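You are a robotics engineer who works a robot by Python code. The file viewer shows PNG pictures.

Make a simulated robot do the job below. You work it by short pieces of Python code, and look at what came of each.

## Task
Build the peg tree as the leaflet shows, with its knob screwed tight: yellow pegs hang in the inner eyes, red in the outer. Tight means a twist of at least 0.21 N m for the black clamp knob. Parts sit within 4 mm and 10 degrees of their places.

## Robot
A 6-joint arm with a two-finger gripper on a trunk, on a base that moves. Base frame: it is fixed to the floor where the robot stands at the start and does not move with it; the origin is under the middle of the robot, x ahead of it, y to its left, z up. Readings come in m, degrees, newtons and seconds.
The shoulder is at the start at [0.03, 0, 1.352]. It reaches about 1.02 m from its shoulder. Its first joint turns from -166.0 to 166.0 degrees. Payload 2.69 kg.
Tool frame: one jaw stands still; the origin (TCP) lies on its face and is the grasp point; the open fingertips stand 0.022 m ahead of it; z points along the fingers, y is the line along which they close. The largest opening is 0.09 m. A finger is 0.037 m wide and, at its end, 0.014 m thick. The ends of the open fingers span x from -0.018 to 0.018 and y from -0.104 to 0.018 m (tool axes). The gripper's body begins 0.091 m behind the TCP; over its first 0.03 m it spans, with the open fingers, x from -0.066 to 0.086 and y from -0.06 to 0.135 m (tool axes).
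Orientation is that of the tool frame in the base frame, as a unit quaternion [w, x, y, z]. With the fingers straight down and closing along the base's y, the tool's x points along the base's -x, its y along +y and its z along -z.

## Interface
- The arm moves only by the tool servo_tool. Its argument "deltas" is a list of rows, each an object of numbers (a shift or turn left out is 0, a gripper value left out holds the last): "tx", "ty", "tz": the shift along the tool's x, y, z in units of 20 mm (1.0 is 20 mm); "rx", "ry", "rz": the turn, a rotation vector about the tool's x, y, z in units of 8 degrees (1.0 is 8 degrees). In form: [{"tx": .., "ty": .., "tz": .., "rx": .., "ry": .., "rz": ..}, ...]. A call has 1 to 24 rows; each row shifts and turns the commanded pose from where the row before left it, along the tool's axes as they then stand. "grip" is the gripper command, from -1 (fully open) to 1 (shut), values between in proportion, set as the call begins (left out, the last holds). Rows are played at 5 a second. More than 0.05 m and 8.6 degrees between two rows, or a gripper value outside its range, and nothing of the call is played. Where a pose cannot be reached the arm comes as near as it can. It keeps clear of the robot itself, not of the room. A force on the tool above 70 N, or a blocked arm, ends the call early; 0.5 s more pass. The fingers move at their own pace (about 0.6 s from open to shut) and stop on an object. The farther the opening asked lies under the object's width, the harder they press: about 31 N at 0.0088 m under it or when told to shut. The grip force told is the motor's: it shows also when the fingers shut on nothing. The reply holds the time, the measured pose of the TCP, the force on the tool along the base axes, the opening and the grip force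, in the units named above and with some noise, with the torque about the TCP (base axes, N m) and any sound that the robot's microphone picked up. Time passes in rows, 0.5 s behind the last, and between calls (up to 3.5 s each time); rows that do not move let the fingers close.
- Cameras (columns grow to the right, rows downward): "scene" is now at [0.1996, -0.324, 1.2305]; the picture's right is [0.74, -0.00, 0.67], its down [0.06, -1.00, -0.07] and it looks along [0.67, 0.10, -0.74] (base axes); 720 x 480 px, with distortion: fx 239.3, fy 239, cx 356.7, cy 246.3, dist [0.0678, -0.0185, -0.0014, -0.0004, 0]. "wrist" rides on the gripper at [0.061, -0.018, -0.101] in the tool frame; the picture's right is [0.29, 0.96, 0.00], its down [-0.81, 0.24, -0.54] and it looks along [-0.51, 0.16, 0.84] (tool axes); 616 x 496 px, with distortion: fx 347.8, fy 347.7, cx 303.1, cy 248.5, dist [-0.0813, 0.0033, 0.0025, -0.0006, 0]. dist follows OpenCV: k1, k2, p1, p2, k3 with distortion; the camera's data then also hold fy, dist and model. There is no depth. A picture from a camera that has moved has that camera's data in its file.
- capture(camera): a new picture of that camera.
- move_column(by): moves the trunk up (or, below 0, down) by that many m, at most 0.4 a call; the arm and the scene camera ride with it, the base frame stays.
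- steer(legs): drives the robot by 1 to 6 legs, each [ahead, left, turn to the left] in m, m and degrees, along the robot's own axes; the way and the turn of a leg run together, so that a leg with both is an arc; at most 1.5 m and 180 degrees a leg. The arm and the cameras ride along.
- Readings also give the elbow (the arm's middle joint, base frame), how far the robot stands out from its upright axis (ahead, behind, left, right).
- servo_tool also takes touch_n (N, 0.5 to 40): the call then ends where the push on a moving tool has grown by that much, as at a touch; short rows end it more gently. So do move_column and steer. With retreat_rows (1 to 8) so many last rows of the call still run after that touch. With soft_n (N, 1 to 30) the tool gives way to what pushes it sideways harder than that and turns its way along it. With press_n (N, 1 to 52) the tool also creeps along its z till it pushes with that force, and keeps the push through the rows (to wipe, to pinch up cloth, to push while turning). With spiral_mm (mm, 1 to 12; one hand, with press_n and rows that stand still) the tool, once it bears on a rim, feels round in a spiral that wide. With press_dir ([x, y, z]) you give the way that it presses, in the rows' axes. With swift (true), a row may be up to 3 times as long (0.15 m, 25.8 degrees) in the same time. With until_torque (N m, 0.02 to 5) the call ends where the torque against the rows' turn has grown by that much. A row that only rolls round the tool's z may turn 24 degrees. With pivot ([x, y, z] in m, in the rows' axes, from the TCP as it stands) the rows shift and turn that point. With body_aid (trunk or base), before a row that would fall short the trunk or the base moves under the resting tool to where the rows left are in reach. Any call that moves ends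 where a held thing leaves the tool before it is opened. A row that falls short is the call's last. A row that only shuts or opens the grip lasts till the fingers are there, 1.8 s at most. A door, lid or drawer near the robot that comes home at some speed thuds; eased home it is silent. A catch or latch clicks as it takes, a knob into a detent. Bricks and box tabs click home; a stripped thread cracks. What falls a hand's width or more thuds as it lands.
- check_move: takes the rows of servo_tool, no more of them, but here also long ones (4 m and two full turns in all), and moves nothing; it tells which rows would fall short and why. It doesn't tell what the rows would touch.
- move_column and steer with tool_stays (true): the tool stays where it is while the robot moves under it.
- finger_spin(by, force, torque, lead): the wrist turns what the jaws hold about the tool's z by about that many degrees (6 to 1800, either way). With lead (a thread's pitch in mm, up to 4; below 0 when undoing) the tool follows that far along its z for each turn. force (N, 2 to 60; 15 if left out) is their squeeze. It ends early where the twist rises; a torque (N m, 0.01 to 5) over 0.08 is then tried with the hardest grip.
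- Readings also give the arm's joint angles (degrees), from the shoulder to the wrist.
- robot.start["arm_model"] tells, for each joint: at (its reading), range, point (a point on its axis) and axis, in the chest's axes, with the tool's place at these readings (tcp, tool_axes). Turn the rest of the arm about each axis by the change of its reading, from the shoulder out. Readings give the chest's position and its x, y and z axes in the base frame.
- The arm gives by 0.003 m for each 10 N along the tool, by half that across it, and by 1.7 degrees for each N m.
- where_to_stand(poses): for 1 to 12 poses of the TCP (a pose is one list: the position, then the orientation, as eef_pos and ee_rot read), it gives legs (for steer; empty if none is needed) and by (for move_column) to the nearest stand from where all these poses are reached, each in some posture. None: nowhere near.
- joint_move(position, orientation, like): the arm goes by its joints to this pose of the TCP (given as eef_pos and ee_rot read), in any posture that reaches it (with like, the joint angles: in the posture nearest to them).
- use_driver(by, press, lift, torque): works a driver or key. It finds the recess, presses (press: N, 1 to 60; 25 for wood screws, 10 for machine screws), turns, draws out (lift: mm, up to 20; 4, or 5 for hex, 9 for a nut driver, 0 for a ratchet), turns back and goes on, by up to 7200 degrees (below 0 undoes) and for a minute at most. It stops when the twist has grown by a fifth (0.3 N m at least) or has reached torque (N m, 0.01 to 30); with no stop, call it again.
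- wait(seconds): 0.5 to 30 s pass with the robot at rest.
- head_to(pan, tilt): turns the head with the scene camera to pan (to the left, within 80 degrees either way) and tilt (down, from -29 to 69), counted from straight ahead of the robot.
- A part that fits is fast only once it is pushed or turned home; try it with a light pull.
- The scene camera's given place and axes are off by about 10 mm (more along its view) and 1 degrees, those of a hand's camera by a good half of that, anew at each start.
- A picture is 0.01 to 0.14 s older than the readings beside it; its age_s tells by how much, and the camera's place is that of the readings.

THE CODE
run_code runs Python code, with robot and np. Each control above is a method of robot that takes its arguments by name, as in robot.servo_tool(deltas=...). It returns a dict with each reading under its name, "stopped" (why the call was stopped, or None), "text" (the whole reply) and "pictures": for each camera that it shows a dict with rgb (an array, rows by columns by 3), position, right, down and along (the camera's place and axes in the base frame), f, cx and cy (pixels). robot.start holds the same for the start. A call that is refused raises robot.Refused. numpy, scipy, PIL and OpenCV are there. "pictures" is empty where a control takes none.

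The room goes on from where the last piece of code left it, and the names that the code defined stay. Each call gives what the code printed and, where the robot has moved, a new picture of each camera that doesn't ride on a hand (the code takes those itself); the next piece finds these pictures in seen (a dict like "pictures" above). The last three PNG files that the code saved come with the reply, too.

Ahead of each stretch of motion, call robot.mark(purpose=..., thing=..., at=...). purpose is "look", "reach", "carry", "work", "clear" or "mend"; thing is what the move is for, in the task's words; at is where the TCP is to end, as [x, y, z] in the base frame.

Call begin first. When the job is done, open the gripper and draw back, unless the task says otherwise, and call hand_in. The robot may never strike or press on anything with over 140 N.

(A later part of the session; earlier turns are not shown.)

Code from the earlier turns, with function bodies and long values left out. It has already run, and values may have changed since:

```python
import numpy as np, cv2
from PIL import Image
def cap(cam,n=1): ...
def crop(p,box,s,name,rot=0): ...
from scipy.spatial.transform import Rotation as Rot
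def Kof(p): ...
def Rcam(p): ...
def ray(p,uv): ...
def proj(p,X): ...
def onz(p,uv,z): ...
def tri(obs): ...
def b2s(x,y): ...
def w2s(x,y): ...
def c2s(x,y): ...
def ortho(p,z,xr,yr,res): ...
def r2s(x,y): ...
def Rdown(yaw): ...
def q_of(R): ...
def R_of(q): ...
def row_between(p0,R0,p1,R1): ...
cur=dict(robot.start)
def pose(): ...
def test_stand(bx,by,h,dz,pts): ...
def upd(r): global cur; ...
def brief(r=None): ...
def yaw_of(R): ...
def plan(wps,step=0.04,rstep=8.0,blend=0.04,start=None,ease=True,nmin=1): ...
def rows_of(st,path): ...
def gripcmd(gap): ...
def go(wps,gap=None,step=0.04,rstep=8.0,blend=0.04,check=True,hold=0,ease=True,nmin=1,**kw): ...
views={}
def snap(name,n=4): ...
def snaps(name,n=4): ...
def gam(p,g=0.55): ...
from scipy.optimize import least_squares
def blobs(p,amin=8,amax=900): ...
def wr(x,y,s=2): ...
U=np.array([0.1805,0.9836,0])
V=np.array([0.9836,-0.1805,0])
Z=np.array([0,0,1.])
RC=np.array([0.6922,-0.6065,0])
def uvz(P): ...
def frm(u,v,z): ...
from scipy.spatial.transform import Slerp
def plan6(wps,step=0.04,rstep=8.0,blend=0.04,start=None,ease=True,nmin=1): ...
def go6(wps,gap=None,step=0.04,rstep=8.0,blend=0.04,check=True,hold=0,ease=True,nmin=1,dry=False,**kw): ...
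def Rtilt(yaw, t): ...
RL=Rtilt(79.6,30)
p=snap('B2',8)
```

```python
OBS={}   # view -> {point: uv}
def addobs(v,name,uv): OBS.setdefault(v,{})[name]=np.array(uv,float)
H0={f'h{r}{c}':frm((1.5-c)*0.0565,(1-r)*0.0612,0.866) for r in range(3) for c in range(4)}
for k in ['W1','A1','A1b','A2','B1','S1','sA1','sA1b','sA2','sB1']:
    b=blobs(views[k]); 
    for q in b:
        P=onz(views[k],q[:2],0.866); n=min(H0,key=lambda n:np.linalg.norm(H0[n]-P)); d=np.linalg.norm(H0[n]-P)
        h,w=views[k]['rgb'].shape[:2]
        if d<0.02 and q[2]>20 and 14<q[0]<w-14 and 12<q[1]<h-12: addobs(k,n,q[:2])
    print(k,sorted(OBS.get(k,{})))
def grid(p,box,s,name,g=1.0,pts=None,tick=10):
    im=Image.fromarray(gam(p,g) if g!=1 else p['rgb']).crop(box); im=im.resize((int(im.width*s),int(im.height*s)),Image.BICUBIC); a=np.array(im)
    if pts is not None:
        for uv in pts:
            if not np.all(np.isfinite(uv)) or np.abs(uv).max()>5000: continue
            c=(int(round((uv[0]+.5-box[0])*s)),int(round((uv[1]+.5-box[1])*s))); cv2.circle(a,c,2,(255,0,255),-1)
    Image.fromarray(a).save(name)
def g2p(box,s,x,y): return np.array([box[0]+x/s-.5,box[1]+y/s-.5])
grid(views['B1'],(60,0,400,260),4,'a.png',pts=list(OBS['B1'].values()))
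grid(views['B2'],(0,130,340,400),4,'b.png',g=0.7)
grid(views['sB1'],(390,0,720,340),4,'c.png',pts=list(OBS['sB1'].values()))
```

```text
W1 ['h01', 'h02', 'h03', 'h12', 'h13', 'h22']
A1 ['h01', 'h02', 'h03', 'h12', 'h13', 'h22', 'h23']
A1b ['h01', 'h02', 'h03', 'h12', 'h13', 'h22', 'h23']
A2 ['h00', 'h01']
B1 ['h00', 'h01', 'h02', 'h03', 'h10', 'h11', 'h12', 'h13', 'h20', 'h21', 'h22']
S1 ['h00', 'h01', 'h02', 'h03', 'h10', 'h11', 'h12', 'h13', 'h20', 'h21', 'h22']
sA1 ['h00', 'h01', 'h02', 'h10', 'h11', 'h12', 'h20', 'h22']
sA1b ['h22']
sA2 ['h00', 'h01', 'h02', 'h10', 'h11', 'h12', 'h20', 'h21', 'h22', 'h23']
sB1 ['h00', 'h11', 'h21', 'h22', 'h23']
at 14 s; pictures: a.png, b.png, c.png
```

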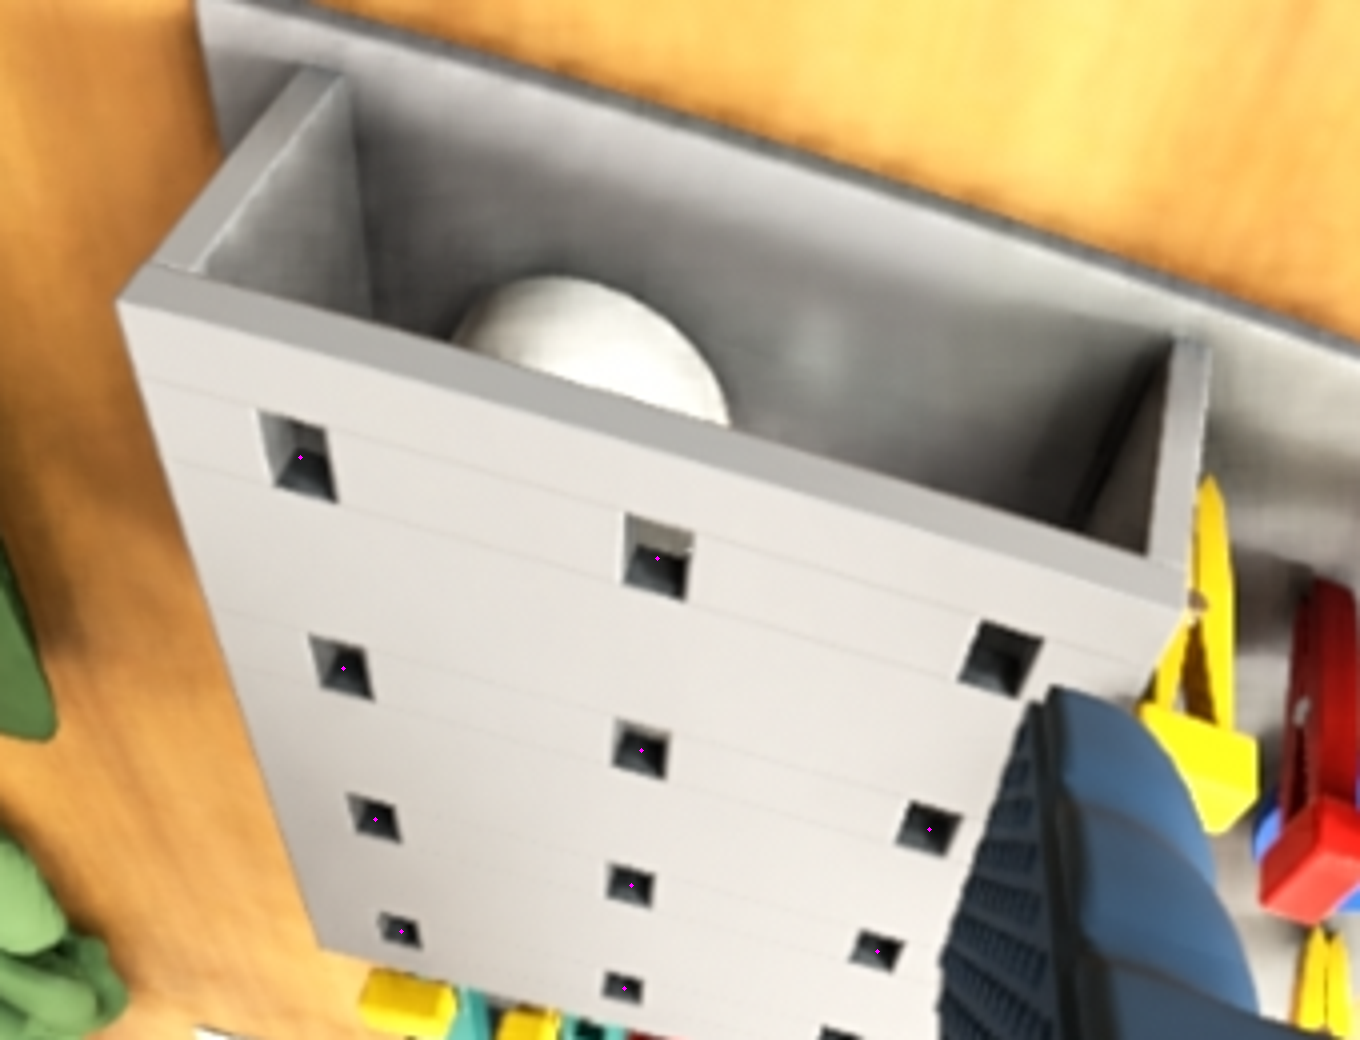

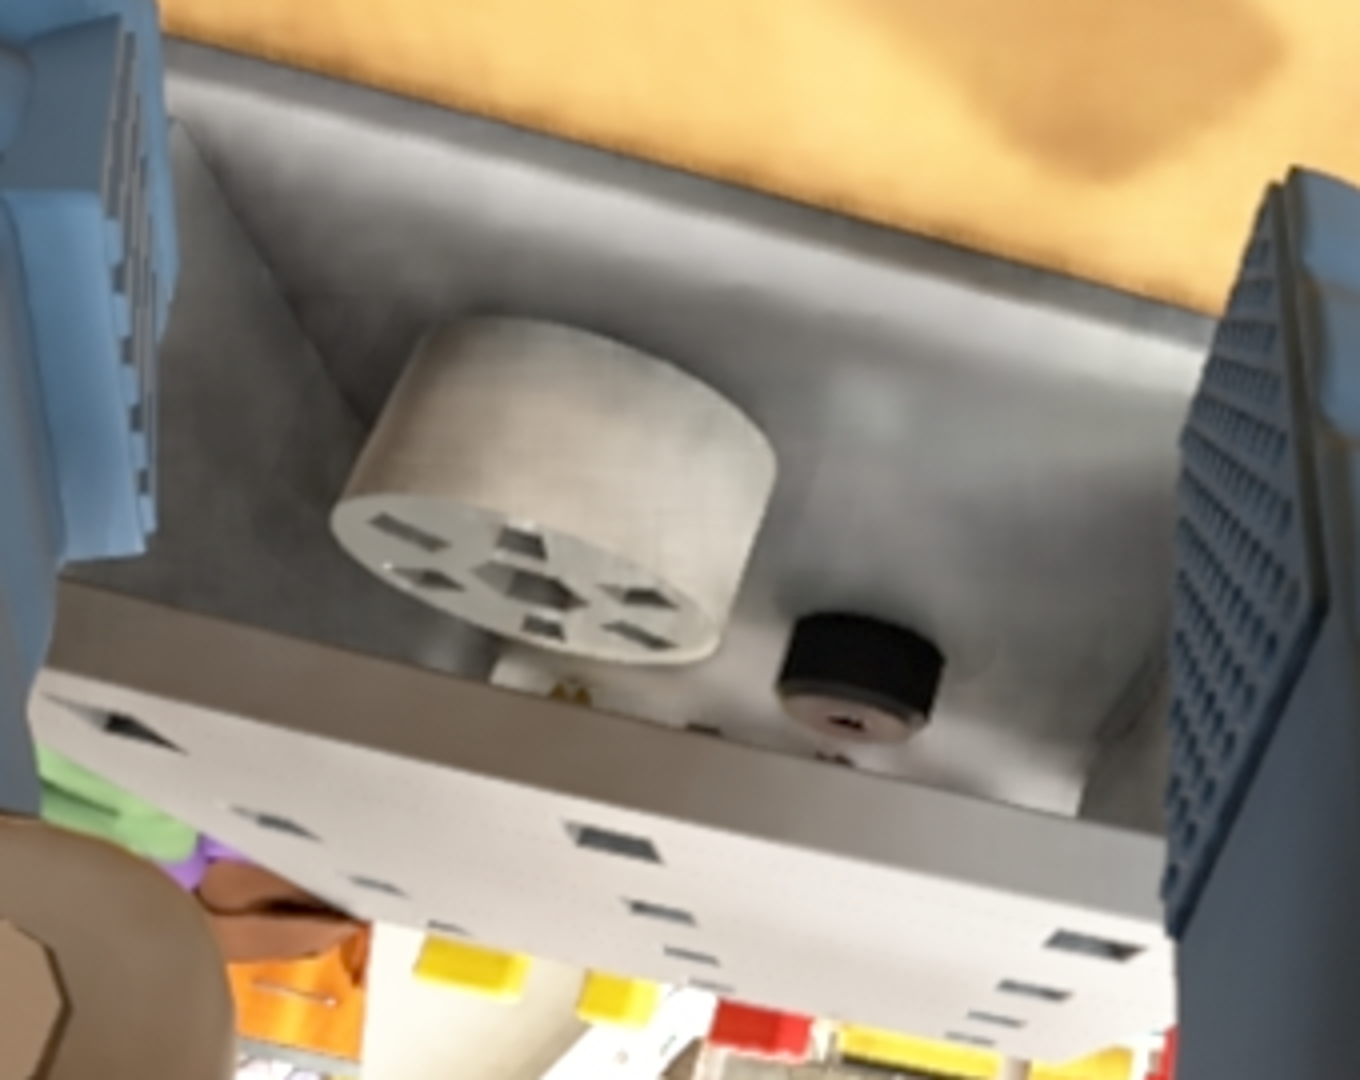

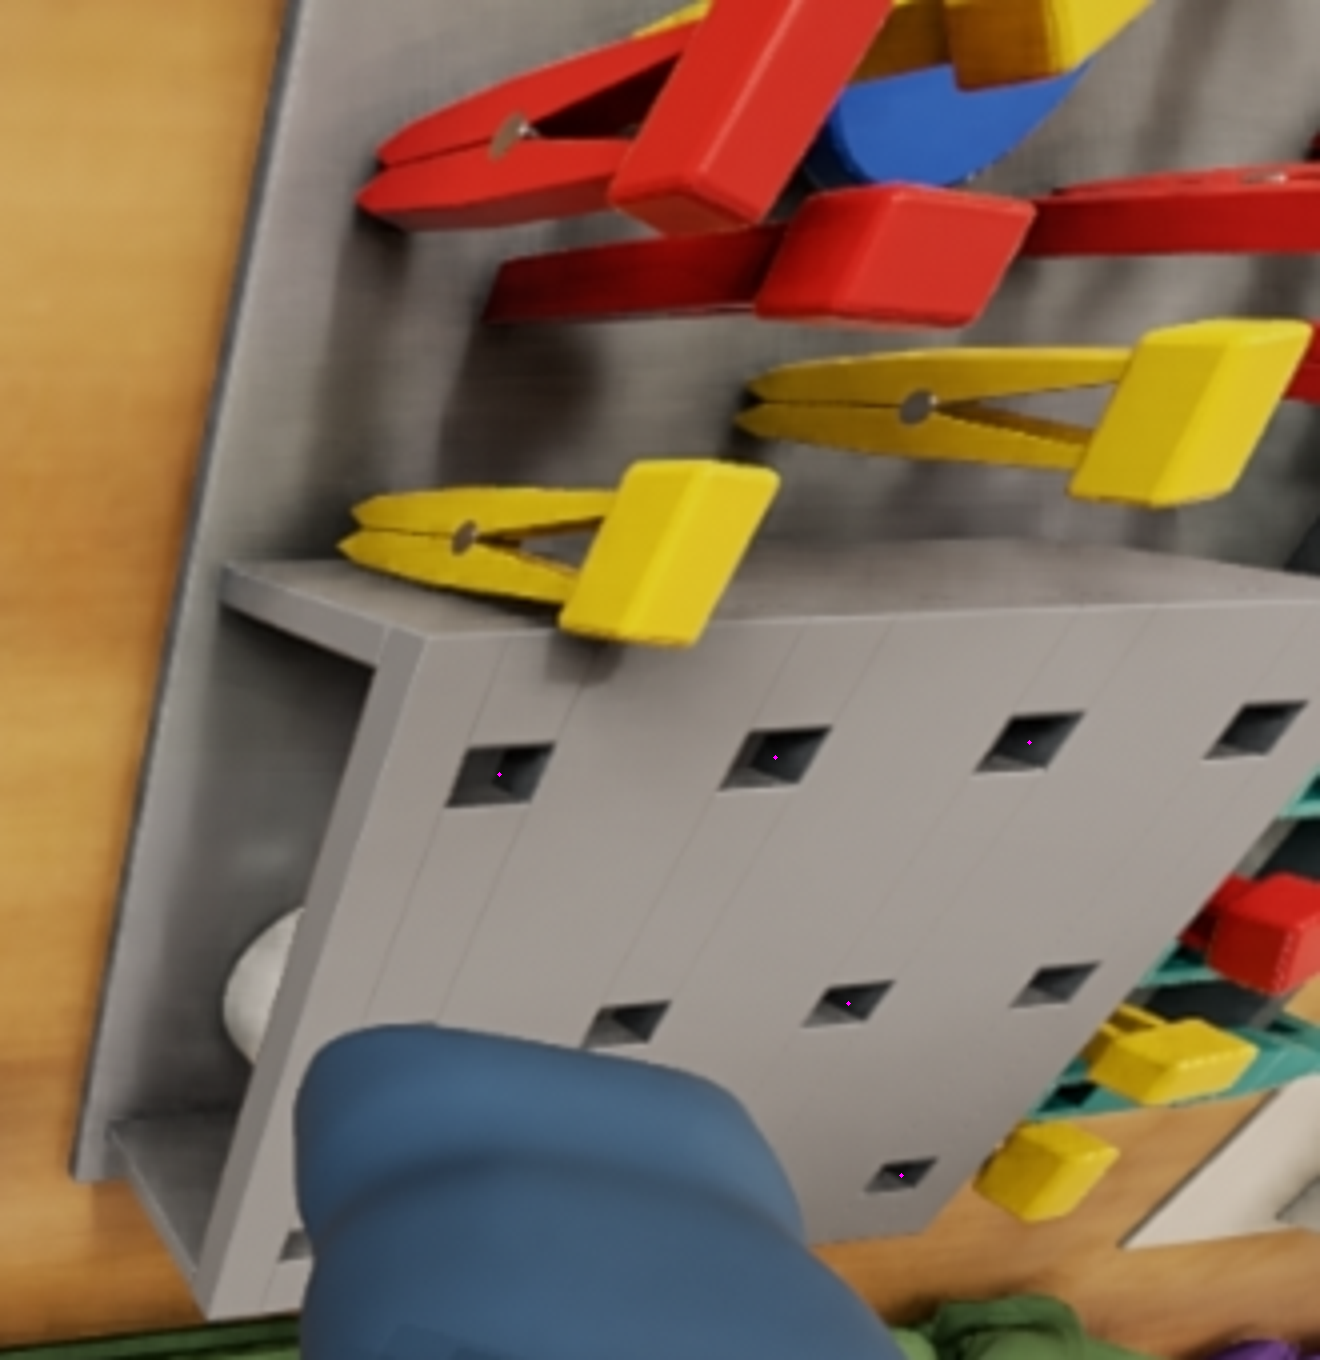

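```python
bx=(60,0,400,260)
for n,xy in dict(tBR=(117,302),tFR=(1183,607),tBL=(320,947),iBR=(200,272),iFR=(1148,555),bBRo=(305,66),bBRi=(345,75),bFRi=(1175,340),bFRo=(1212,349),h23=(1002,659),h03=(299,456),h13=(657,557)).items(): addobs('B1',n,g2p(bx,4,*xy))
addobs('B1','mFR',wr(188,714))
bx=(0,130,340,400)
for n,xy in dict(h03=(116,722),h13=(613,841),h23=(1096,945),h02=(275,823),h12=(661,912),h22=(1035,991),h11=(692,955),h21=(997,1019),h01=(378,885),bBRi=(178,120)).items(): addobs('B2',n,g2p(bx,4,*xy))
addobs('B2','mFR',wr(116,408))
bx=(390,0,720,340)
for n,xy in dict(tFR=(428,634),tBR=(211,1318),iFR=(377,667),bFRo=(228,564),bFRi=(219,602),bBRi=(108,1126),mBR=(82,1180),h20=(1256,730),h10=(1056,984),h12=(627,1024),tBL=(922,1232)).items(): addobs('sB1',n,g2p(bx,4,*xy))
addobs('A1','tBR',wr(990,354)); addobs('A1','tFR',wr(906,636)); addobs('A1','mFL',wr(32,552)); addobs('A2','tBL',wr(359,763)); addobs('A2','mBL',wr(115,556))
addobs('W1','mFL',wr(220,385)); addobs('W1','mFR',wr(679,596)); addobs('W1','tBR',wr(831,253))
def sr(x,y,H=1248,s=2.6,x0=0): return ((H-y)/s-.5+x0,x/s-.5)
addobs('sA1','mFL',sr(5,1102)); addobs('sA1','tBL',sr(790,349)); addobs('sA1','tFL',sr(744,738))
addobs('sA2','tBL',sr(152,652,1200,2.5,240)); addobs('sA2','tBR',sr(712,846,1200,2.5,240)); addobs('sA2','tFL',sr(40,1187,1200,2.5,240)); addobs('sA2','mBR',sr(657,783,1200,2.5,240))
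addobs('sA1b','mFR',(807/2-.5,447/2-.5))
OBS['sA1b'].pop('h22',None); addobs('sA1b','h22',(629.7,237.3))
def iswrist(p): return p['rgb'].shape[1]==616
CAL={'w':np.zeros(6),'s':np.zeros(6)}
def corr(p,c=None,dv=None):
    c=CAL['w' if iswrist(p) else 's'] if c is None else c
    R=Rcam(p); pos=p['position']+R@c[:3]; R=R@Rot.from_rotvec(c[3:]).as_matrix()
    if dv is not None:
        pos=pos+dv[:3]; R=Rot.from_rotvec(dv[3:]).as_matrix()@R
    q=dict(p); q['position']=pos; q['right'],q['down'],q['along']=R[:,0],R[:,1],R[:,2]; return q
def rackpts(m):
    cx,cy,yw,zt,du,dv,hu,hv,t,tw,zm=m[:11]
    v=np.array([np.cos(yw),np.sin(yw),0]);u=np.array([-np.sin(yw),np.cos(yw),0]); f=lambda a,b,z:np.array([cx,cy,z])+a*u+b*v
    P={f'h{r}{c}':f((1.5-c)*du,(1-r)*dv,zt) for r in range(3) for c in range(4)}
    P.update(tBR=f(-hu,hv,zt),tFR=f(-hu,-hv,zt),tBL=f(hu,hv,zt),tFL=f(hu,-hv,zt),iBR=f(-hu,hv-tw,zt-t),iFR=f(-hu,tw-hv,zt-t),bBRo=f(-hu,hv,zm),bBRi=f(-hu,hv-tw,zm),bFRo=f(-hu,-hv,zm),bFRi=f(-hu,tw-hv,zm))
    u0,u1,v0,v1=m[11:15]
    P.update(mFR=f(u0,v0,zm),mFL=f(u1,v0,zm),mBR=f(u0,v1,zm),mBL=f(u1,v1,zm))
    return P
M=np.array([0.6922,-0.6065,np.radians(-10.4),0.866,0.0565,0.0612,0.108,0.085,0.01,0.006,0.8,-0.116,0.32,-0.23,0.1])
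FREE={}; DV={}
def BA(verbose=True):
    global M
    vs=sorted(OBS); fn=sorted(FREE)
    x0=np.r_[M,CAL['w'],CAL['s'],np.zeros(6*len(vs)),np.array([FREE[n] for n in fn]).ravel()]
    def res(x,det=False):
        P=rackpts(x[:15]); cw,cs=x[15:21],x[21:27]; D=x[27:27+6*len(vs)].reshape(-1,6); F=x[27+6*len(vs):].reshape(-1,3); P.update(zip(fn,F))
        out=[cw/np.r_[[.005]*3,[.01]*3],cs/np.r_[[.01]*3,[.017]*3],(D/np.r_[[.0007]*3,[.0015]*3]).ravel()]; dd={}
        for i,k in enumerate(vs):
            q=corr(views[k],cw if iswrist(views[k]) else cs,D[i]); ns=list(OBS[k])
            e=proj(q,[P[n] for n in ns])-np.array([OBS[k][n] for n in ns]); out.append(e.ravel()/0.4); dd[k]=(ns,e)
        return dd if det else np.concatenate(out)
    s=least_squares(res,x0,loss='soft_l1',f_scale=2.0,x_scale=0.001); x=s.x
    M=x[:15]; CAL['w']=x[15:21]; CAL['s']=x[21:27]; D=x[27:27+6*len(vs)].reshape(-1,6); DV.update(zip(vs,D)); FREE.update(zip(fn,x[27+6*len(vs):].reshape(-1,3)))
    sd=np.sqrt(np.diag(np.linalg.pinv(s.jac.T@s.jac)))
    if verbose:
        for k,(ns,e) in res(x,True).items(): print(k,'rms %.2f'%np.sqrt((e**2).mean()),'max',ns[int(np.abs(e).max(1).argmax())],np.abs(e).max().round(1),'dv',(DV[k][:3]*1000).round(1),np.degrees(DV[k][3:]).round(2))
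    print('M',M,np.degrees(M[2])); print('sdM',sd[:15]*1000)
    for k,o in (('w',15),('s',21)): print(k,(CAL[k][:3]*1000).round(1),np.degrees(CAL[k][3:]).round(2),'sd',(sd[o:o+3]*1000).round(1),np.degrees(sd[o+3:o+6]).round(2))
BA()
def cv(k): return corr(views[k],None,DV.get(k))
```

```text
A1 rms 0.39 max tFR 1.1 dv [-0.2  0.8 -1. ] [-0.03  0.02 -0.01]
A1b rms 0.07 max h23 0.1 dv [-0.3  0.5 -0.4] [0.03 0.05 0.02]
A2 rms 0.54 max tBL 1.4 dv [-0.  -0.6 -0.1] [0.02 0.   0.05]
B1 rms 0.48 max bFRi 1.6 dv [ 0.8 -1.   1.1] [-0.01 -0.06  0.01]
B2 rms 0.36 max mFR 1.1 dv [0.1 0.3 0.4] [ 0.    0.11 -0.05]
S1 rms 0.11 max h12 0.3 dv [-0.1  0.   0.3] [-0.   -0.02  0.01]
W1 rms 0.27 max mFL 0.8 dv [0.3 0.3 0.2] [-0.02 -0.11 -0.01]
sA1 rms 0.58 max tFL 1.8 dv [ 0.   0.  -0.4] [ 0.03 -0.02  0.02]
sA1b rms 0.43 max mFR 0.8 dv [-0.2 -0.1 -0. ] [-0.04  0.04  0.05]
sA2 rms 0.60 max tBL 2.2 dv [ 0.1 -0.2 -0.6] [-0.07 -0.04 -0.02]
sB1 rms 0.40 max mBR 1.4 dv [-0.4 -0.1  0.8] [-0.02  0.07  0.  ]
M [ 0.6881 -0.6037 -0.1776  0.8765  0.0552  0.0601  0.1061  0.0848  0.0101
  0.0073  0.8074 -0.1113  0.324  -0.2238  0.1042] -10.178274799228449
sdM [0.4835 0.5618 1.482  0.8759 0.1198 0.125  0.2461 0.1949 0.3007 0.1583
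 0.9559 0.3818 0.8497 0.481  0.5302]
w [ 0.2  4.1 -3.1] [-0.08  0.2  -0.11] sd [0.8 0.8 0.8] [0.08 0.09 0.08]
s [ -0.7  -8.5 -11.8] [-0.22  0.47 -1.  ] sd [0.6 0.9 0.7] [0.09 0.08 0.09]
at 14 s; pictures: none, as the robot has not moved
```

```python
def setrack():
    global U,V,RC,ZM,ZT
    yw=M[2]; V=np.array([np.cos(yw),np.sin(yw),0]);U=np.array([-np.sin(yw),np.cos(yw),0]); RC=np.array([M[0],M[1],0]); ZM=M[10]; ZT=M[3]
setrack()
def circ(c,r,z,n=60):
    a=np.linspace(0,2*np.pi,n,endpoint=False); return np.c_[c[0]+r*np.cos(a),c[1]+r*np.sin(a),np.full(n,z)]
def dcirc(p,c,r,z,uvs):
    P=np.array([onz(p,uv,z) for uv in uvs]); pp=proj(p,circ(c,r,z,720))
    d=np.array([np.linalg.norm(pp-uv,axis=1).min() for uv in uvs]); return d*np.sign(np.linalg.norm(P[:,:2]-c[:2],axis=1)-r)
bx=(0,130,340,400); p=cv('B2'); G=lambda L:[g2p(bx,4,*q) for q in L]
top=G([(332,522),(360,497),(420,494),(722,632),(700,657),(640,663),(500,633),(380,570)]); bot=G([(440,324),(500,317),(600,339),(700,386),(765,440),(776,470)])
bot1=[g2p((60,0,400,260),4,*q) for q in [(500,289),(560,275),(640,294),(700,350),(724,400)]]
s=least_squares(lambda x:np.r_[dcirc(p,x,x[2],x[3],top),dcirc(p,x,x[2],ZM,bot),dcirc(cv('B1'),x,x[2],ZM,bot1)],[0.715,-0.655,0.028,0.84],diff_step=1e-3,x_scale=0.001)
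HUB=s.x; print('hub',HUB,uvz([*HUB[:2],0]),HUB[3]-ZM,s.fun.round(1))
kb=G([(800,618),(840,611),(900,622),(935,643)]); kt=G([(778,680),(795,714),(935,700),(930,718)])
kc=g2p(bx,4,848,722)
for h in (0.014,0.016,0.018,0.02,0.022): print(h,uvz(onz(p,kc,ZM+h)))
print([uvz(onz(p,q,ZM)) for q in kb])
print('slots',[uvz(onz(p,q,HUB[3])) for q in G([(408,532),(521,543),(642,596),(638,634),(544,627),(428,578),(527,586)])])
grid(views['B2'],(170,260,270,330),13,'a.png',g=0.45)
grid(views['sB2'],(560,240,720,440),6,'b.png',g=0.5,pts=list(proj(cv('sB2'),circ(HUB,HUB[2],HUB[3]))))
```

```text
hub [ 0.7097 -0.6569  0.0293  0.8369] [-0.0485  0.0307  0.    ] 0.029546824735619315 [ 0.2 -0.1  0.3  0.3  0.1  0.5  0.7 -0.8  0.2  0.2 -0.6 -0.9 -0.3 -0.2
 -0.7  0.2  1.4  0.3 -0.3]
0.014 [ 0.0416 -0.0159  0.8214]
0.016 [ 0.0344 -0.0163  0.8234]
0.018 [ 0.0271 -0.0167  0.8254]
0.02 [ 0.0199 -0.0172  0.8274]
0.022 [ 0.0126 -0.0176  0.8294]
[array([ 0.0225, -0.0016,  0.8074]), array([ 0.0125, -0.01  ,  0.8074]), array([ 0.0106, -0.0223,  0.8074]), array([ 0.0181, -0.0301,  0.8074])]
slots [array([-0.0598,  0.0468,  0.8369]), array([-0.0669,  0.0288,  0.8369]), array([-0.0566,  0.0126,  0.8369]), array([-0.0375,  0.0155,  0.8369]), array([-0.0291,  0.0321,  0.8369]), array([-0.0404,  0.0486,  0.8369]), array([-0.0483,  0.0314,  0.8369])]
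at 14 s; pictures: a.png, b.png
```

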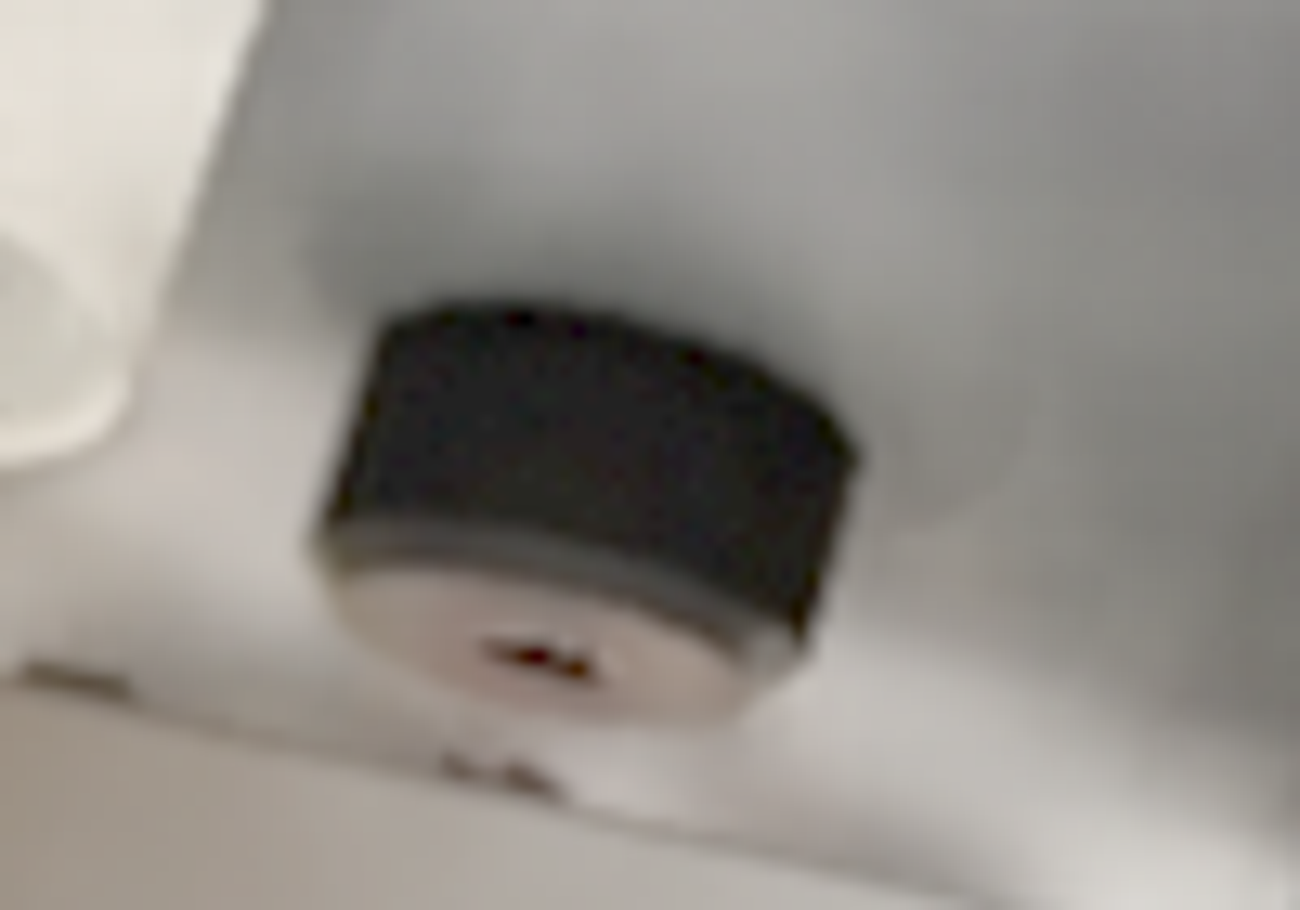

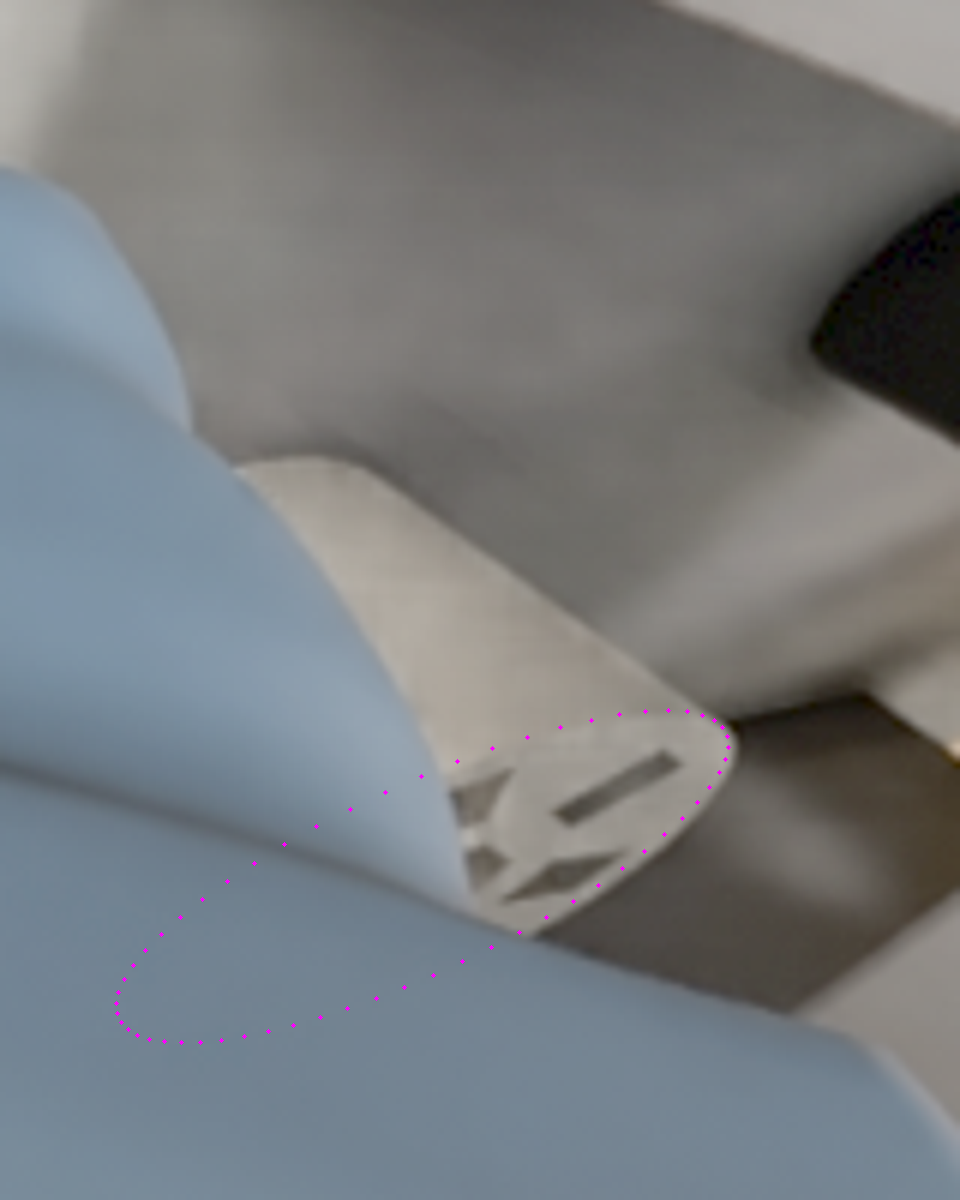

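```python
grid(views['sA1'],(0,0,240,270),5,'a.png',g=0.8)
grid(views['A1'],(400,160,616,380),6,'b.png',g=1.2)
grid(views['A2'],(430,0,616,230),6,'c.png',g=1.1)
```

```text
at 14 s; pictures: a.png, b.png, c.png
```

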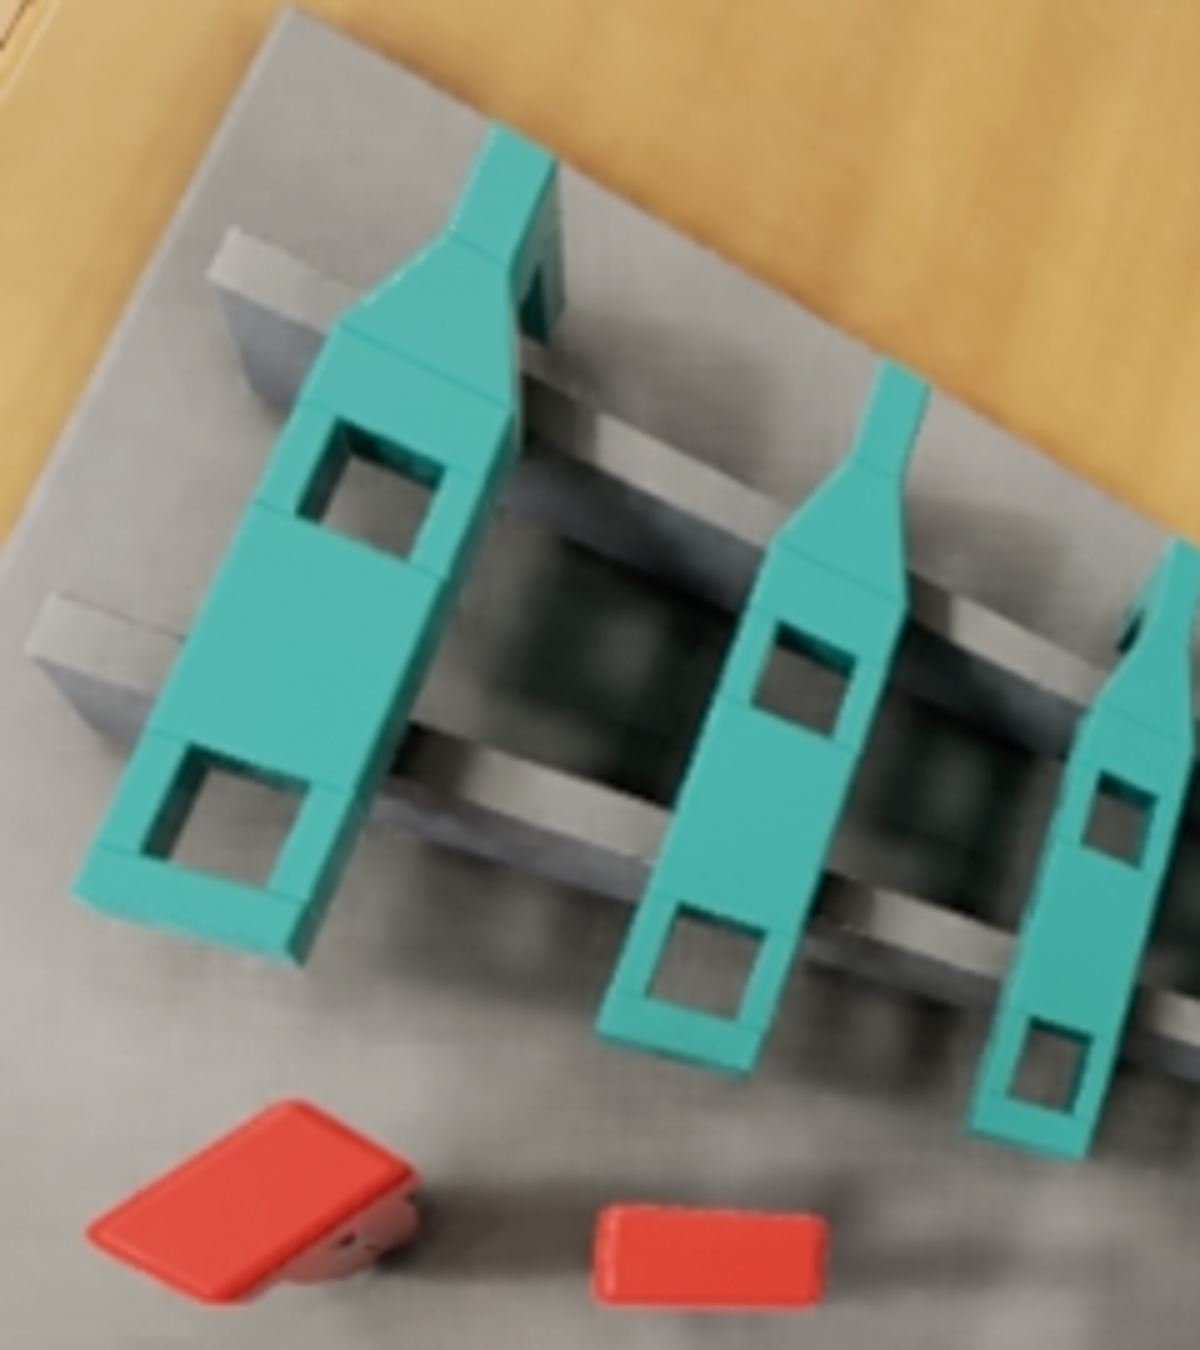

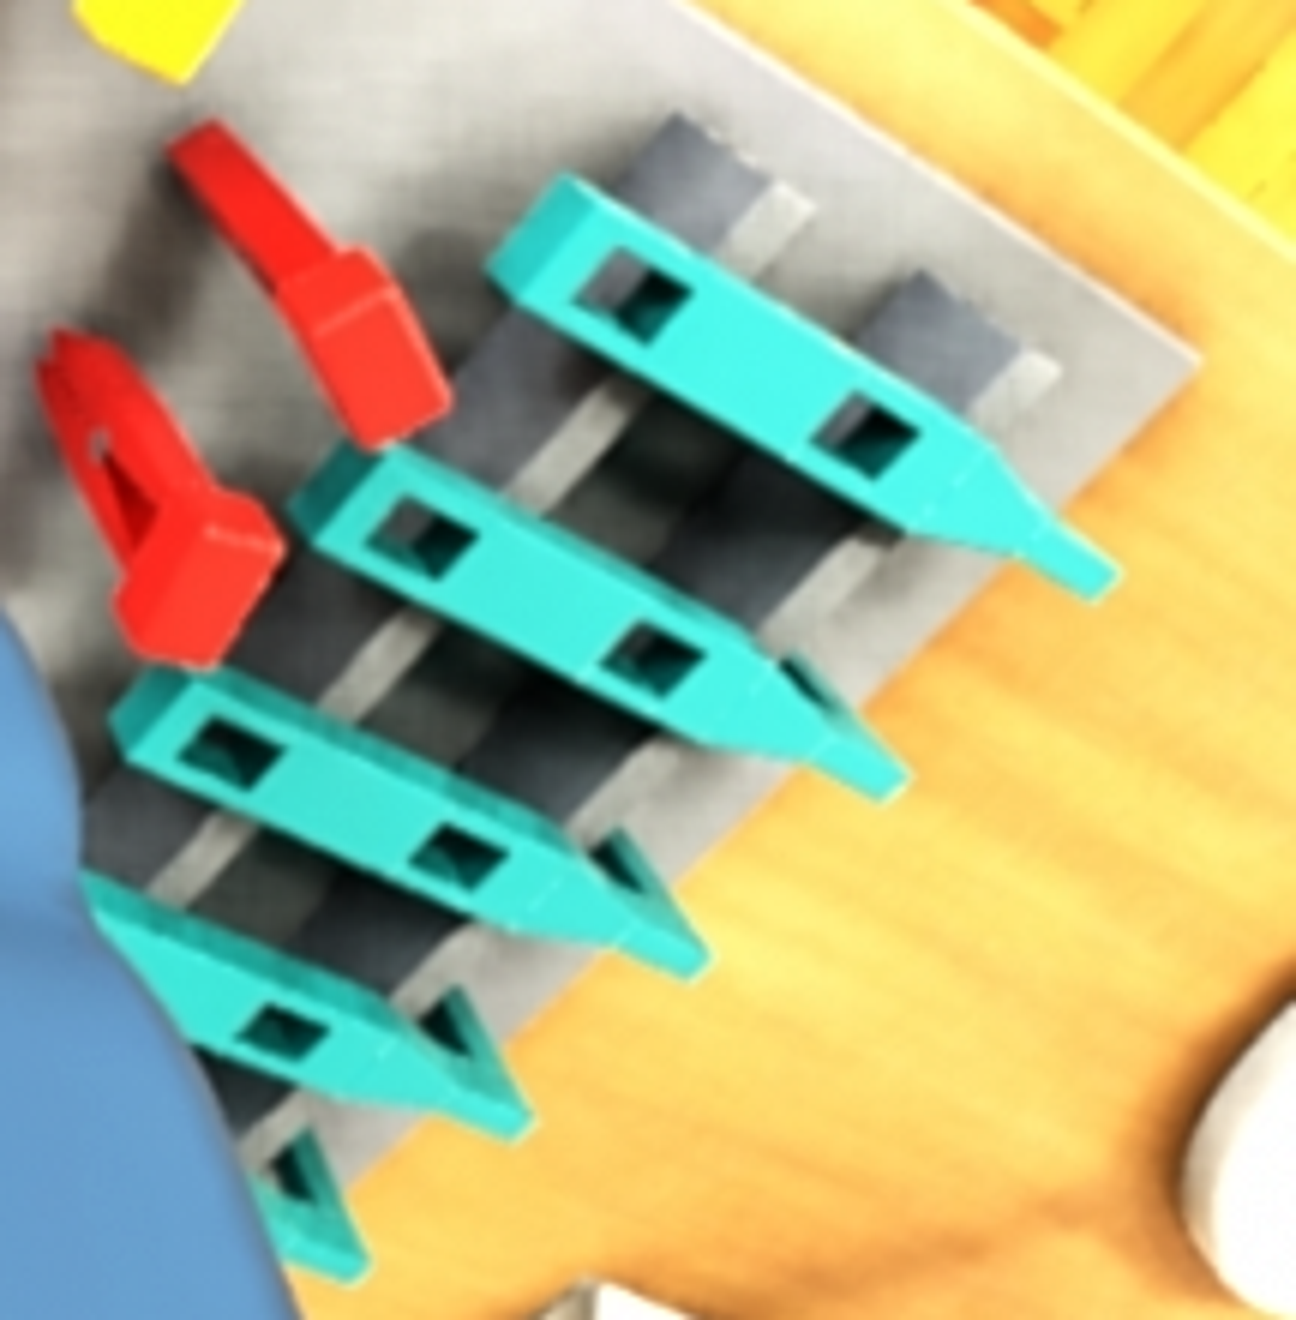

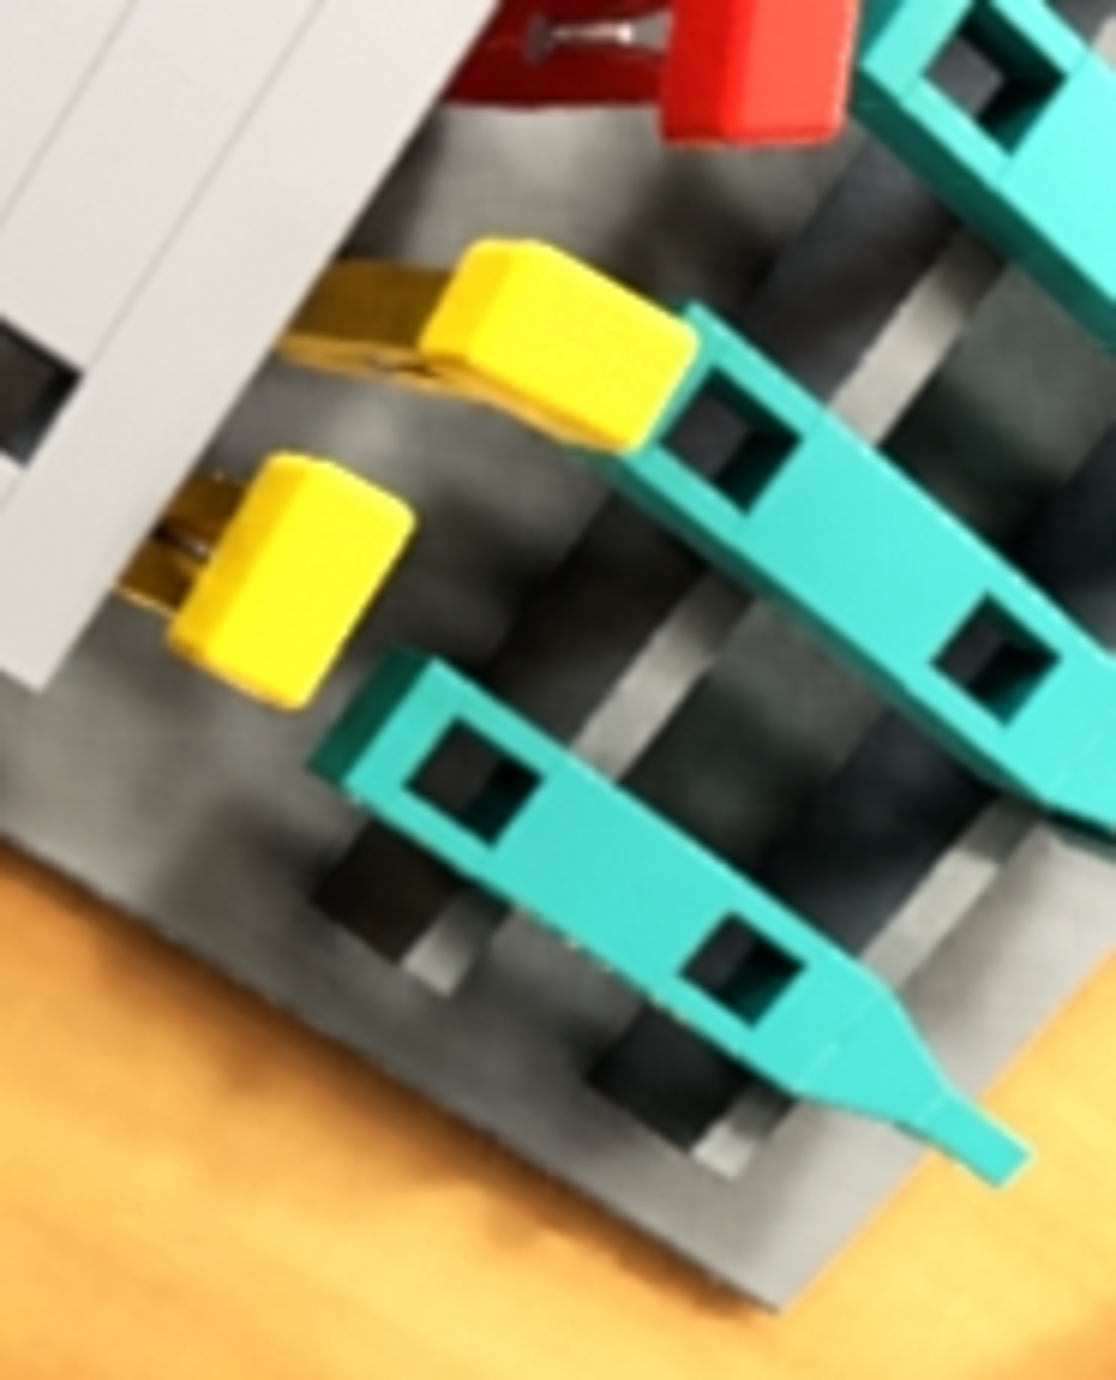

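```python
Ga=lambda x,y:('sA1',g2p((0,0),5,x,y)); Gb=lambda x,y:('A1',g2p((400,160),6,x,y)); Gc=lambda x,y:('A2',g2p((430,0),6,x,y))
def T(*o):
    X,e=tri([(cv(k),uv) for k,uv in o]); return uvz(X),e
L={'a0 hook top near':(Ga(495,123),Gb(1119,574)),'a0 hook top far':(Ga(556,160),Gb(1094,603)),'a0 end near':(Ga(74,888),Gb(570,172)),'a0 end far':(Ga(285,948),Gb(517,302)),'a0 end far low':(Ga(303,966),Gb(485,268)),
'a0 sh near':(Ga(340,322),Gb(985,445)),'a0 sh far':(Ga(511,412),Gb(913,532)),'a0 neck far':(Ga(510,270),Gb(1021,553)),
'a0 eyeO 1':(Ga(141,855),Gb(620,246)),'a0 eyeO 2':(Ga(265,891),Gb(572,297)),'a0 eyeO 3':(Ga(312,785),Gb(645,344)),'a0 eyeO 4':(Ga(191,743),Gb(693,291)),
'a0 eyeI 1':(Ga(295,515),Gb(862,391)),'a0 eyeI 3':(Ga(447,465),Gb(876,478)),
'a1 hook near':(Ga(886,358),Gb(910,776)),'a1 end near':(Ga(597,1027),Gb(393,443)),'a1 end far':(Ga(752,1069),Gb(315,540)),
'a2 hook near':(Ga(1176,538),Gb(711,958)),'a2 end far':(Ga(1082,1159),Gb(127,758)),
'rail1 near a':(Ga(26,648),Gb(777,180)),'rail1 near b':(Ga(56,593),Gb(818,204)),'rail2 a':(Ga(206,273),Gb(1024,349)),'rail2 b':(Ga(234,226),Gb(1062,372))}
for k,o in L.items(): print(k,*T(*o))
grid(views['sA1'],(190,80,370,310),6,'a.png',g=0.8)
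```

```text
a0 hook top near [ 0.2971 -0.1882  0.8508] [[-0.0, -0.0], [-0.0, 0.0]]
a0 hook top far [ 0.2972 -0.1815  0.851 ] [[-0.5, -0.7], [-0.5, 0.1]]
a0 end near [ 0.1642 -0.1958  0.8384] [[2.0, 1.4], [1.3, -0.4]]
a0 end far [ 0.1623 -0.1756  0.8505] [[-0.1, -0.1], [-0.1, 0.0]]
a0 end far low [ 0.1625 -0.1756  0.8383] [[-0.4, -0.3], [-0.3, 0.1]]
a0 sh near [ 0.2552 -0.1941  0.8486] [[0.2, 0.2], [0.1, -0.0]]
a0 sh far [ 0.2531 -0.1759  0.8519] [[-0.7, -0.8], [-0.6, 0.1]]
a0 neck far [ 0.2762 -0.1818  0.8504] [[-1.0, -1.2], [-0.9, 0.1]]
a0 eyeO 1 [ 0.1696 -0.1903  0.8511] [[-0.7, -0.5], [-0.5, 0.2]]
a0 eyeO 2 [ 0.1698 -0.1799  0.8497] [[-1.0, -0.7], [-0.7, 0.2]]
a0 eyeO 3 [ 0.1865 -0.1796  0.8498] [[-0.5, -0.4], [-0.4, 0.1]]
a0 eyeO 4 [ 0.1867 -0.1904  0.8501] [[-0.2, -0.1], [-0.1, 0.0]]
a0 eyeI 1 [ 0.2235 -0.1906  0.8518] [[-1.2, -1.1], [-0.9, 0.2]]
a0 eyeI 3 [ 0.2415 -0.18    0.8492] [[-0.6, -0.6], [-0.5, 0.1]]
a1 hook near [ 0.2977 -0.1382  0.8503] [[-0.2, -0.3], [-0.2, 0.0]]
a1 end near [ 0.1638 -0.1452  0.8468] [[-1.3, -1.0], [-1.0, 0.4]]
a1 end far [ 0.1628 -0.1258  0.8494] [[-0.6, -0.4], [-0.5, 0.2]]
a2 hook near [ 0.2966 -0.0882  0.8508] [[0.0, 0.1], [0.1, -0.0]]
a2 end far [ 0.1615 -0.076   0.8513] [[-0.1, -0.1], [-0.1, 0.1]]
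rail1 near a [ 0.1957 -0.2099  0.8369] [[-0.6, -0.5], [-0.4, 0.1]]
rail1 near b [ 0.2049 -0.21    0.8368] [[-1.1, -0.9], [-0.7, 0.2]]
rail2 a [ 0.2582 -0.2096  0.8377] [[0.3, 0.4], [0.3, -0.0]]
rail2 b [ 0.2673 -0.2095  0.8381] [[-0.4, -0.4], [-0.3, 0.1]]
at 14 s; pictures: a.png
```

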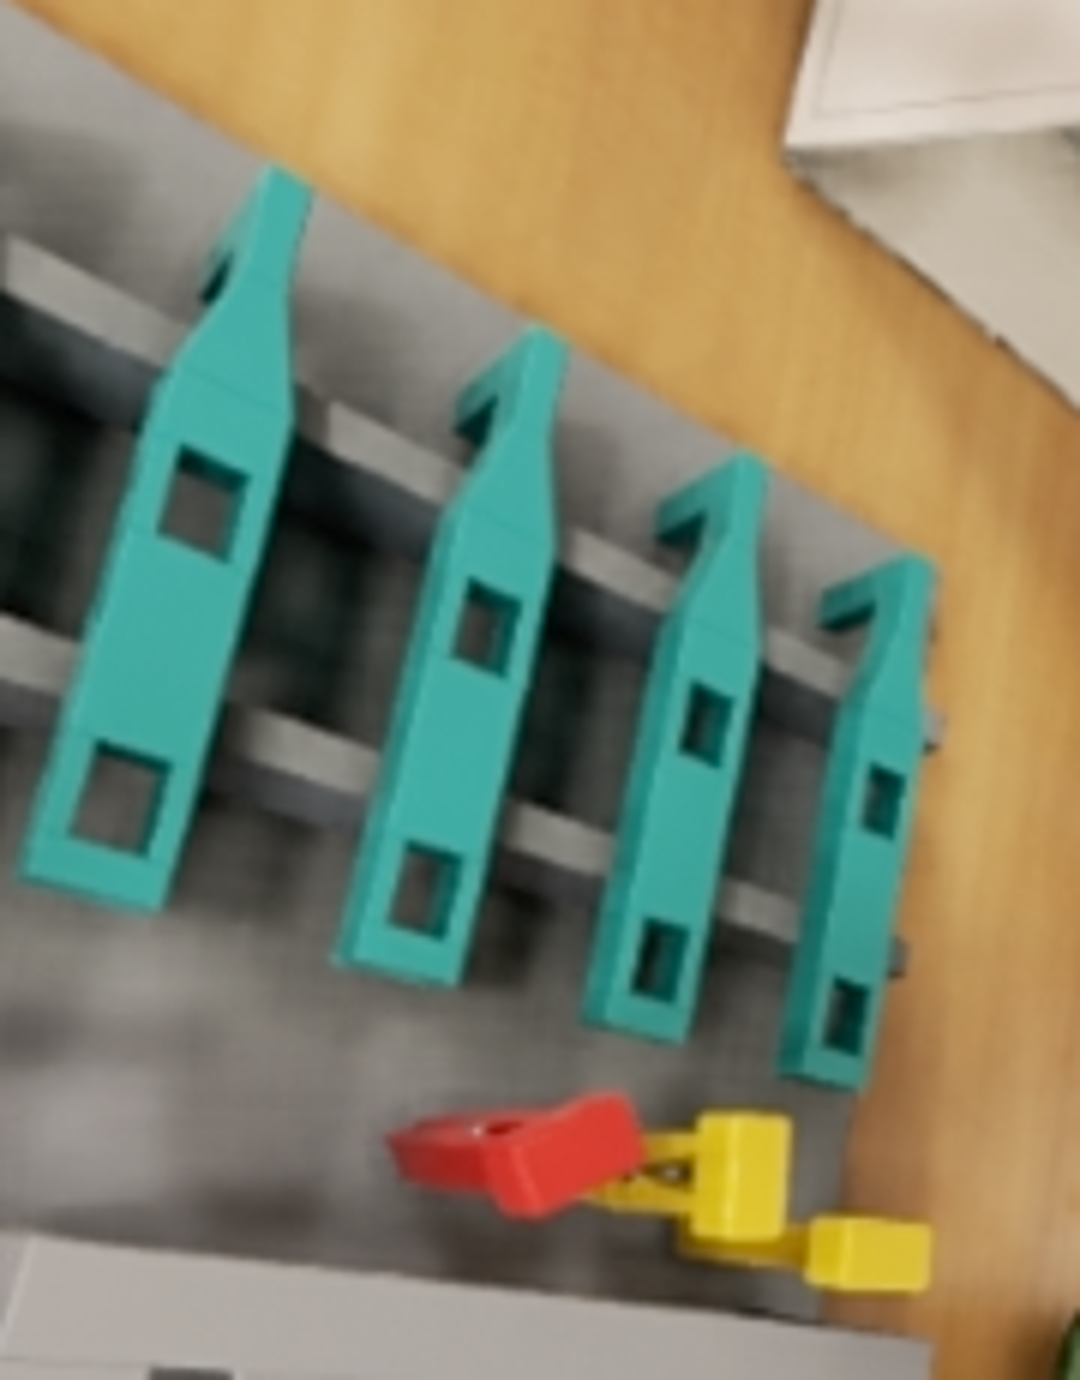

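```python
def onplane(p,uv,P0,n):
    o,d=ray(p,uv); return o+d*((P0-o)@n)/(d@n)
p=cv('sA1')
for xy in [(822,597),(822,628),(905,553),(872,603)]: print(uvz(onplane(p,g2p((190,80),6,*xy),frm(0,0.0617,0),V)))
for xy in [(657,510),(662,543),(735,453),(708,508)]: print(uvz(onplane(p,g2p((190,80),6,*xy),frm(0,0.0117,0),V)))
def masks(p):
    a=p['rgb'].astype(float); r,g,b=a[...,0],a[...,1],a[...,2]
    red=(g<0.48*r)&(b<0.48*r)&(np.abs(g-b)<0.16*r+4)&(r>35)
    if iswrist(p): yel=(b<0.42*g)&(g>0.72*r)&(r>60)&(g<1.05*r)
    else: yel=(b<0.3*g)&(g>0.66*r)&(r>50)&(g<1.05*r)
    teal=(r<0.72*g)&(b>0.68*g)&(b<1.03*g)&(g>40)
    return dict(r=red,y=yel,t=teal)
out=[]
for k in ['A1','sA1','B1','sB1']:
    m=masks(views[k]); a=views[k]['rgb'].copy()//2; a[m['r']]=(255,0,0); a[m['y']]=(255,255,0); a[m['t']]=(0,255,255)
    c=np.zeros((496,720,3),np.uint8); c[:a.shape[0],:a.shape[1]]=a; out.append(c)
Image.fromarray(np.vstack([np.hstack(out[:2]),np.hstack(out[2:])])).save('a.png')
grid(views['B1'],(330,100,460,260),8,'b.png',g=0.8)
grid(views['sB1'],(460,0,720,180),5,'c.png',g=0.8)
```

```text
[0.2963 0.0617 0.8116]
[0.2865 0.0617 0.8144]
[0.2984 0.0617 0.8467]
[0.2877 0.0617 0.8359]
[0.2959 0.0117 0.8112]
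[0.285  0.0117 0.8176]
[0.2987 0.0117 0.8456]
[0.2875 0.0117 0.8377]
at 14 s; pictures: a.png, b.png, c.png
```

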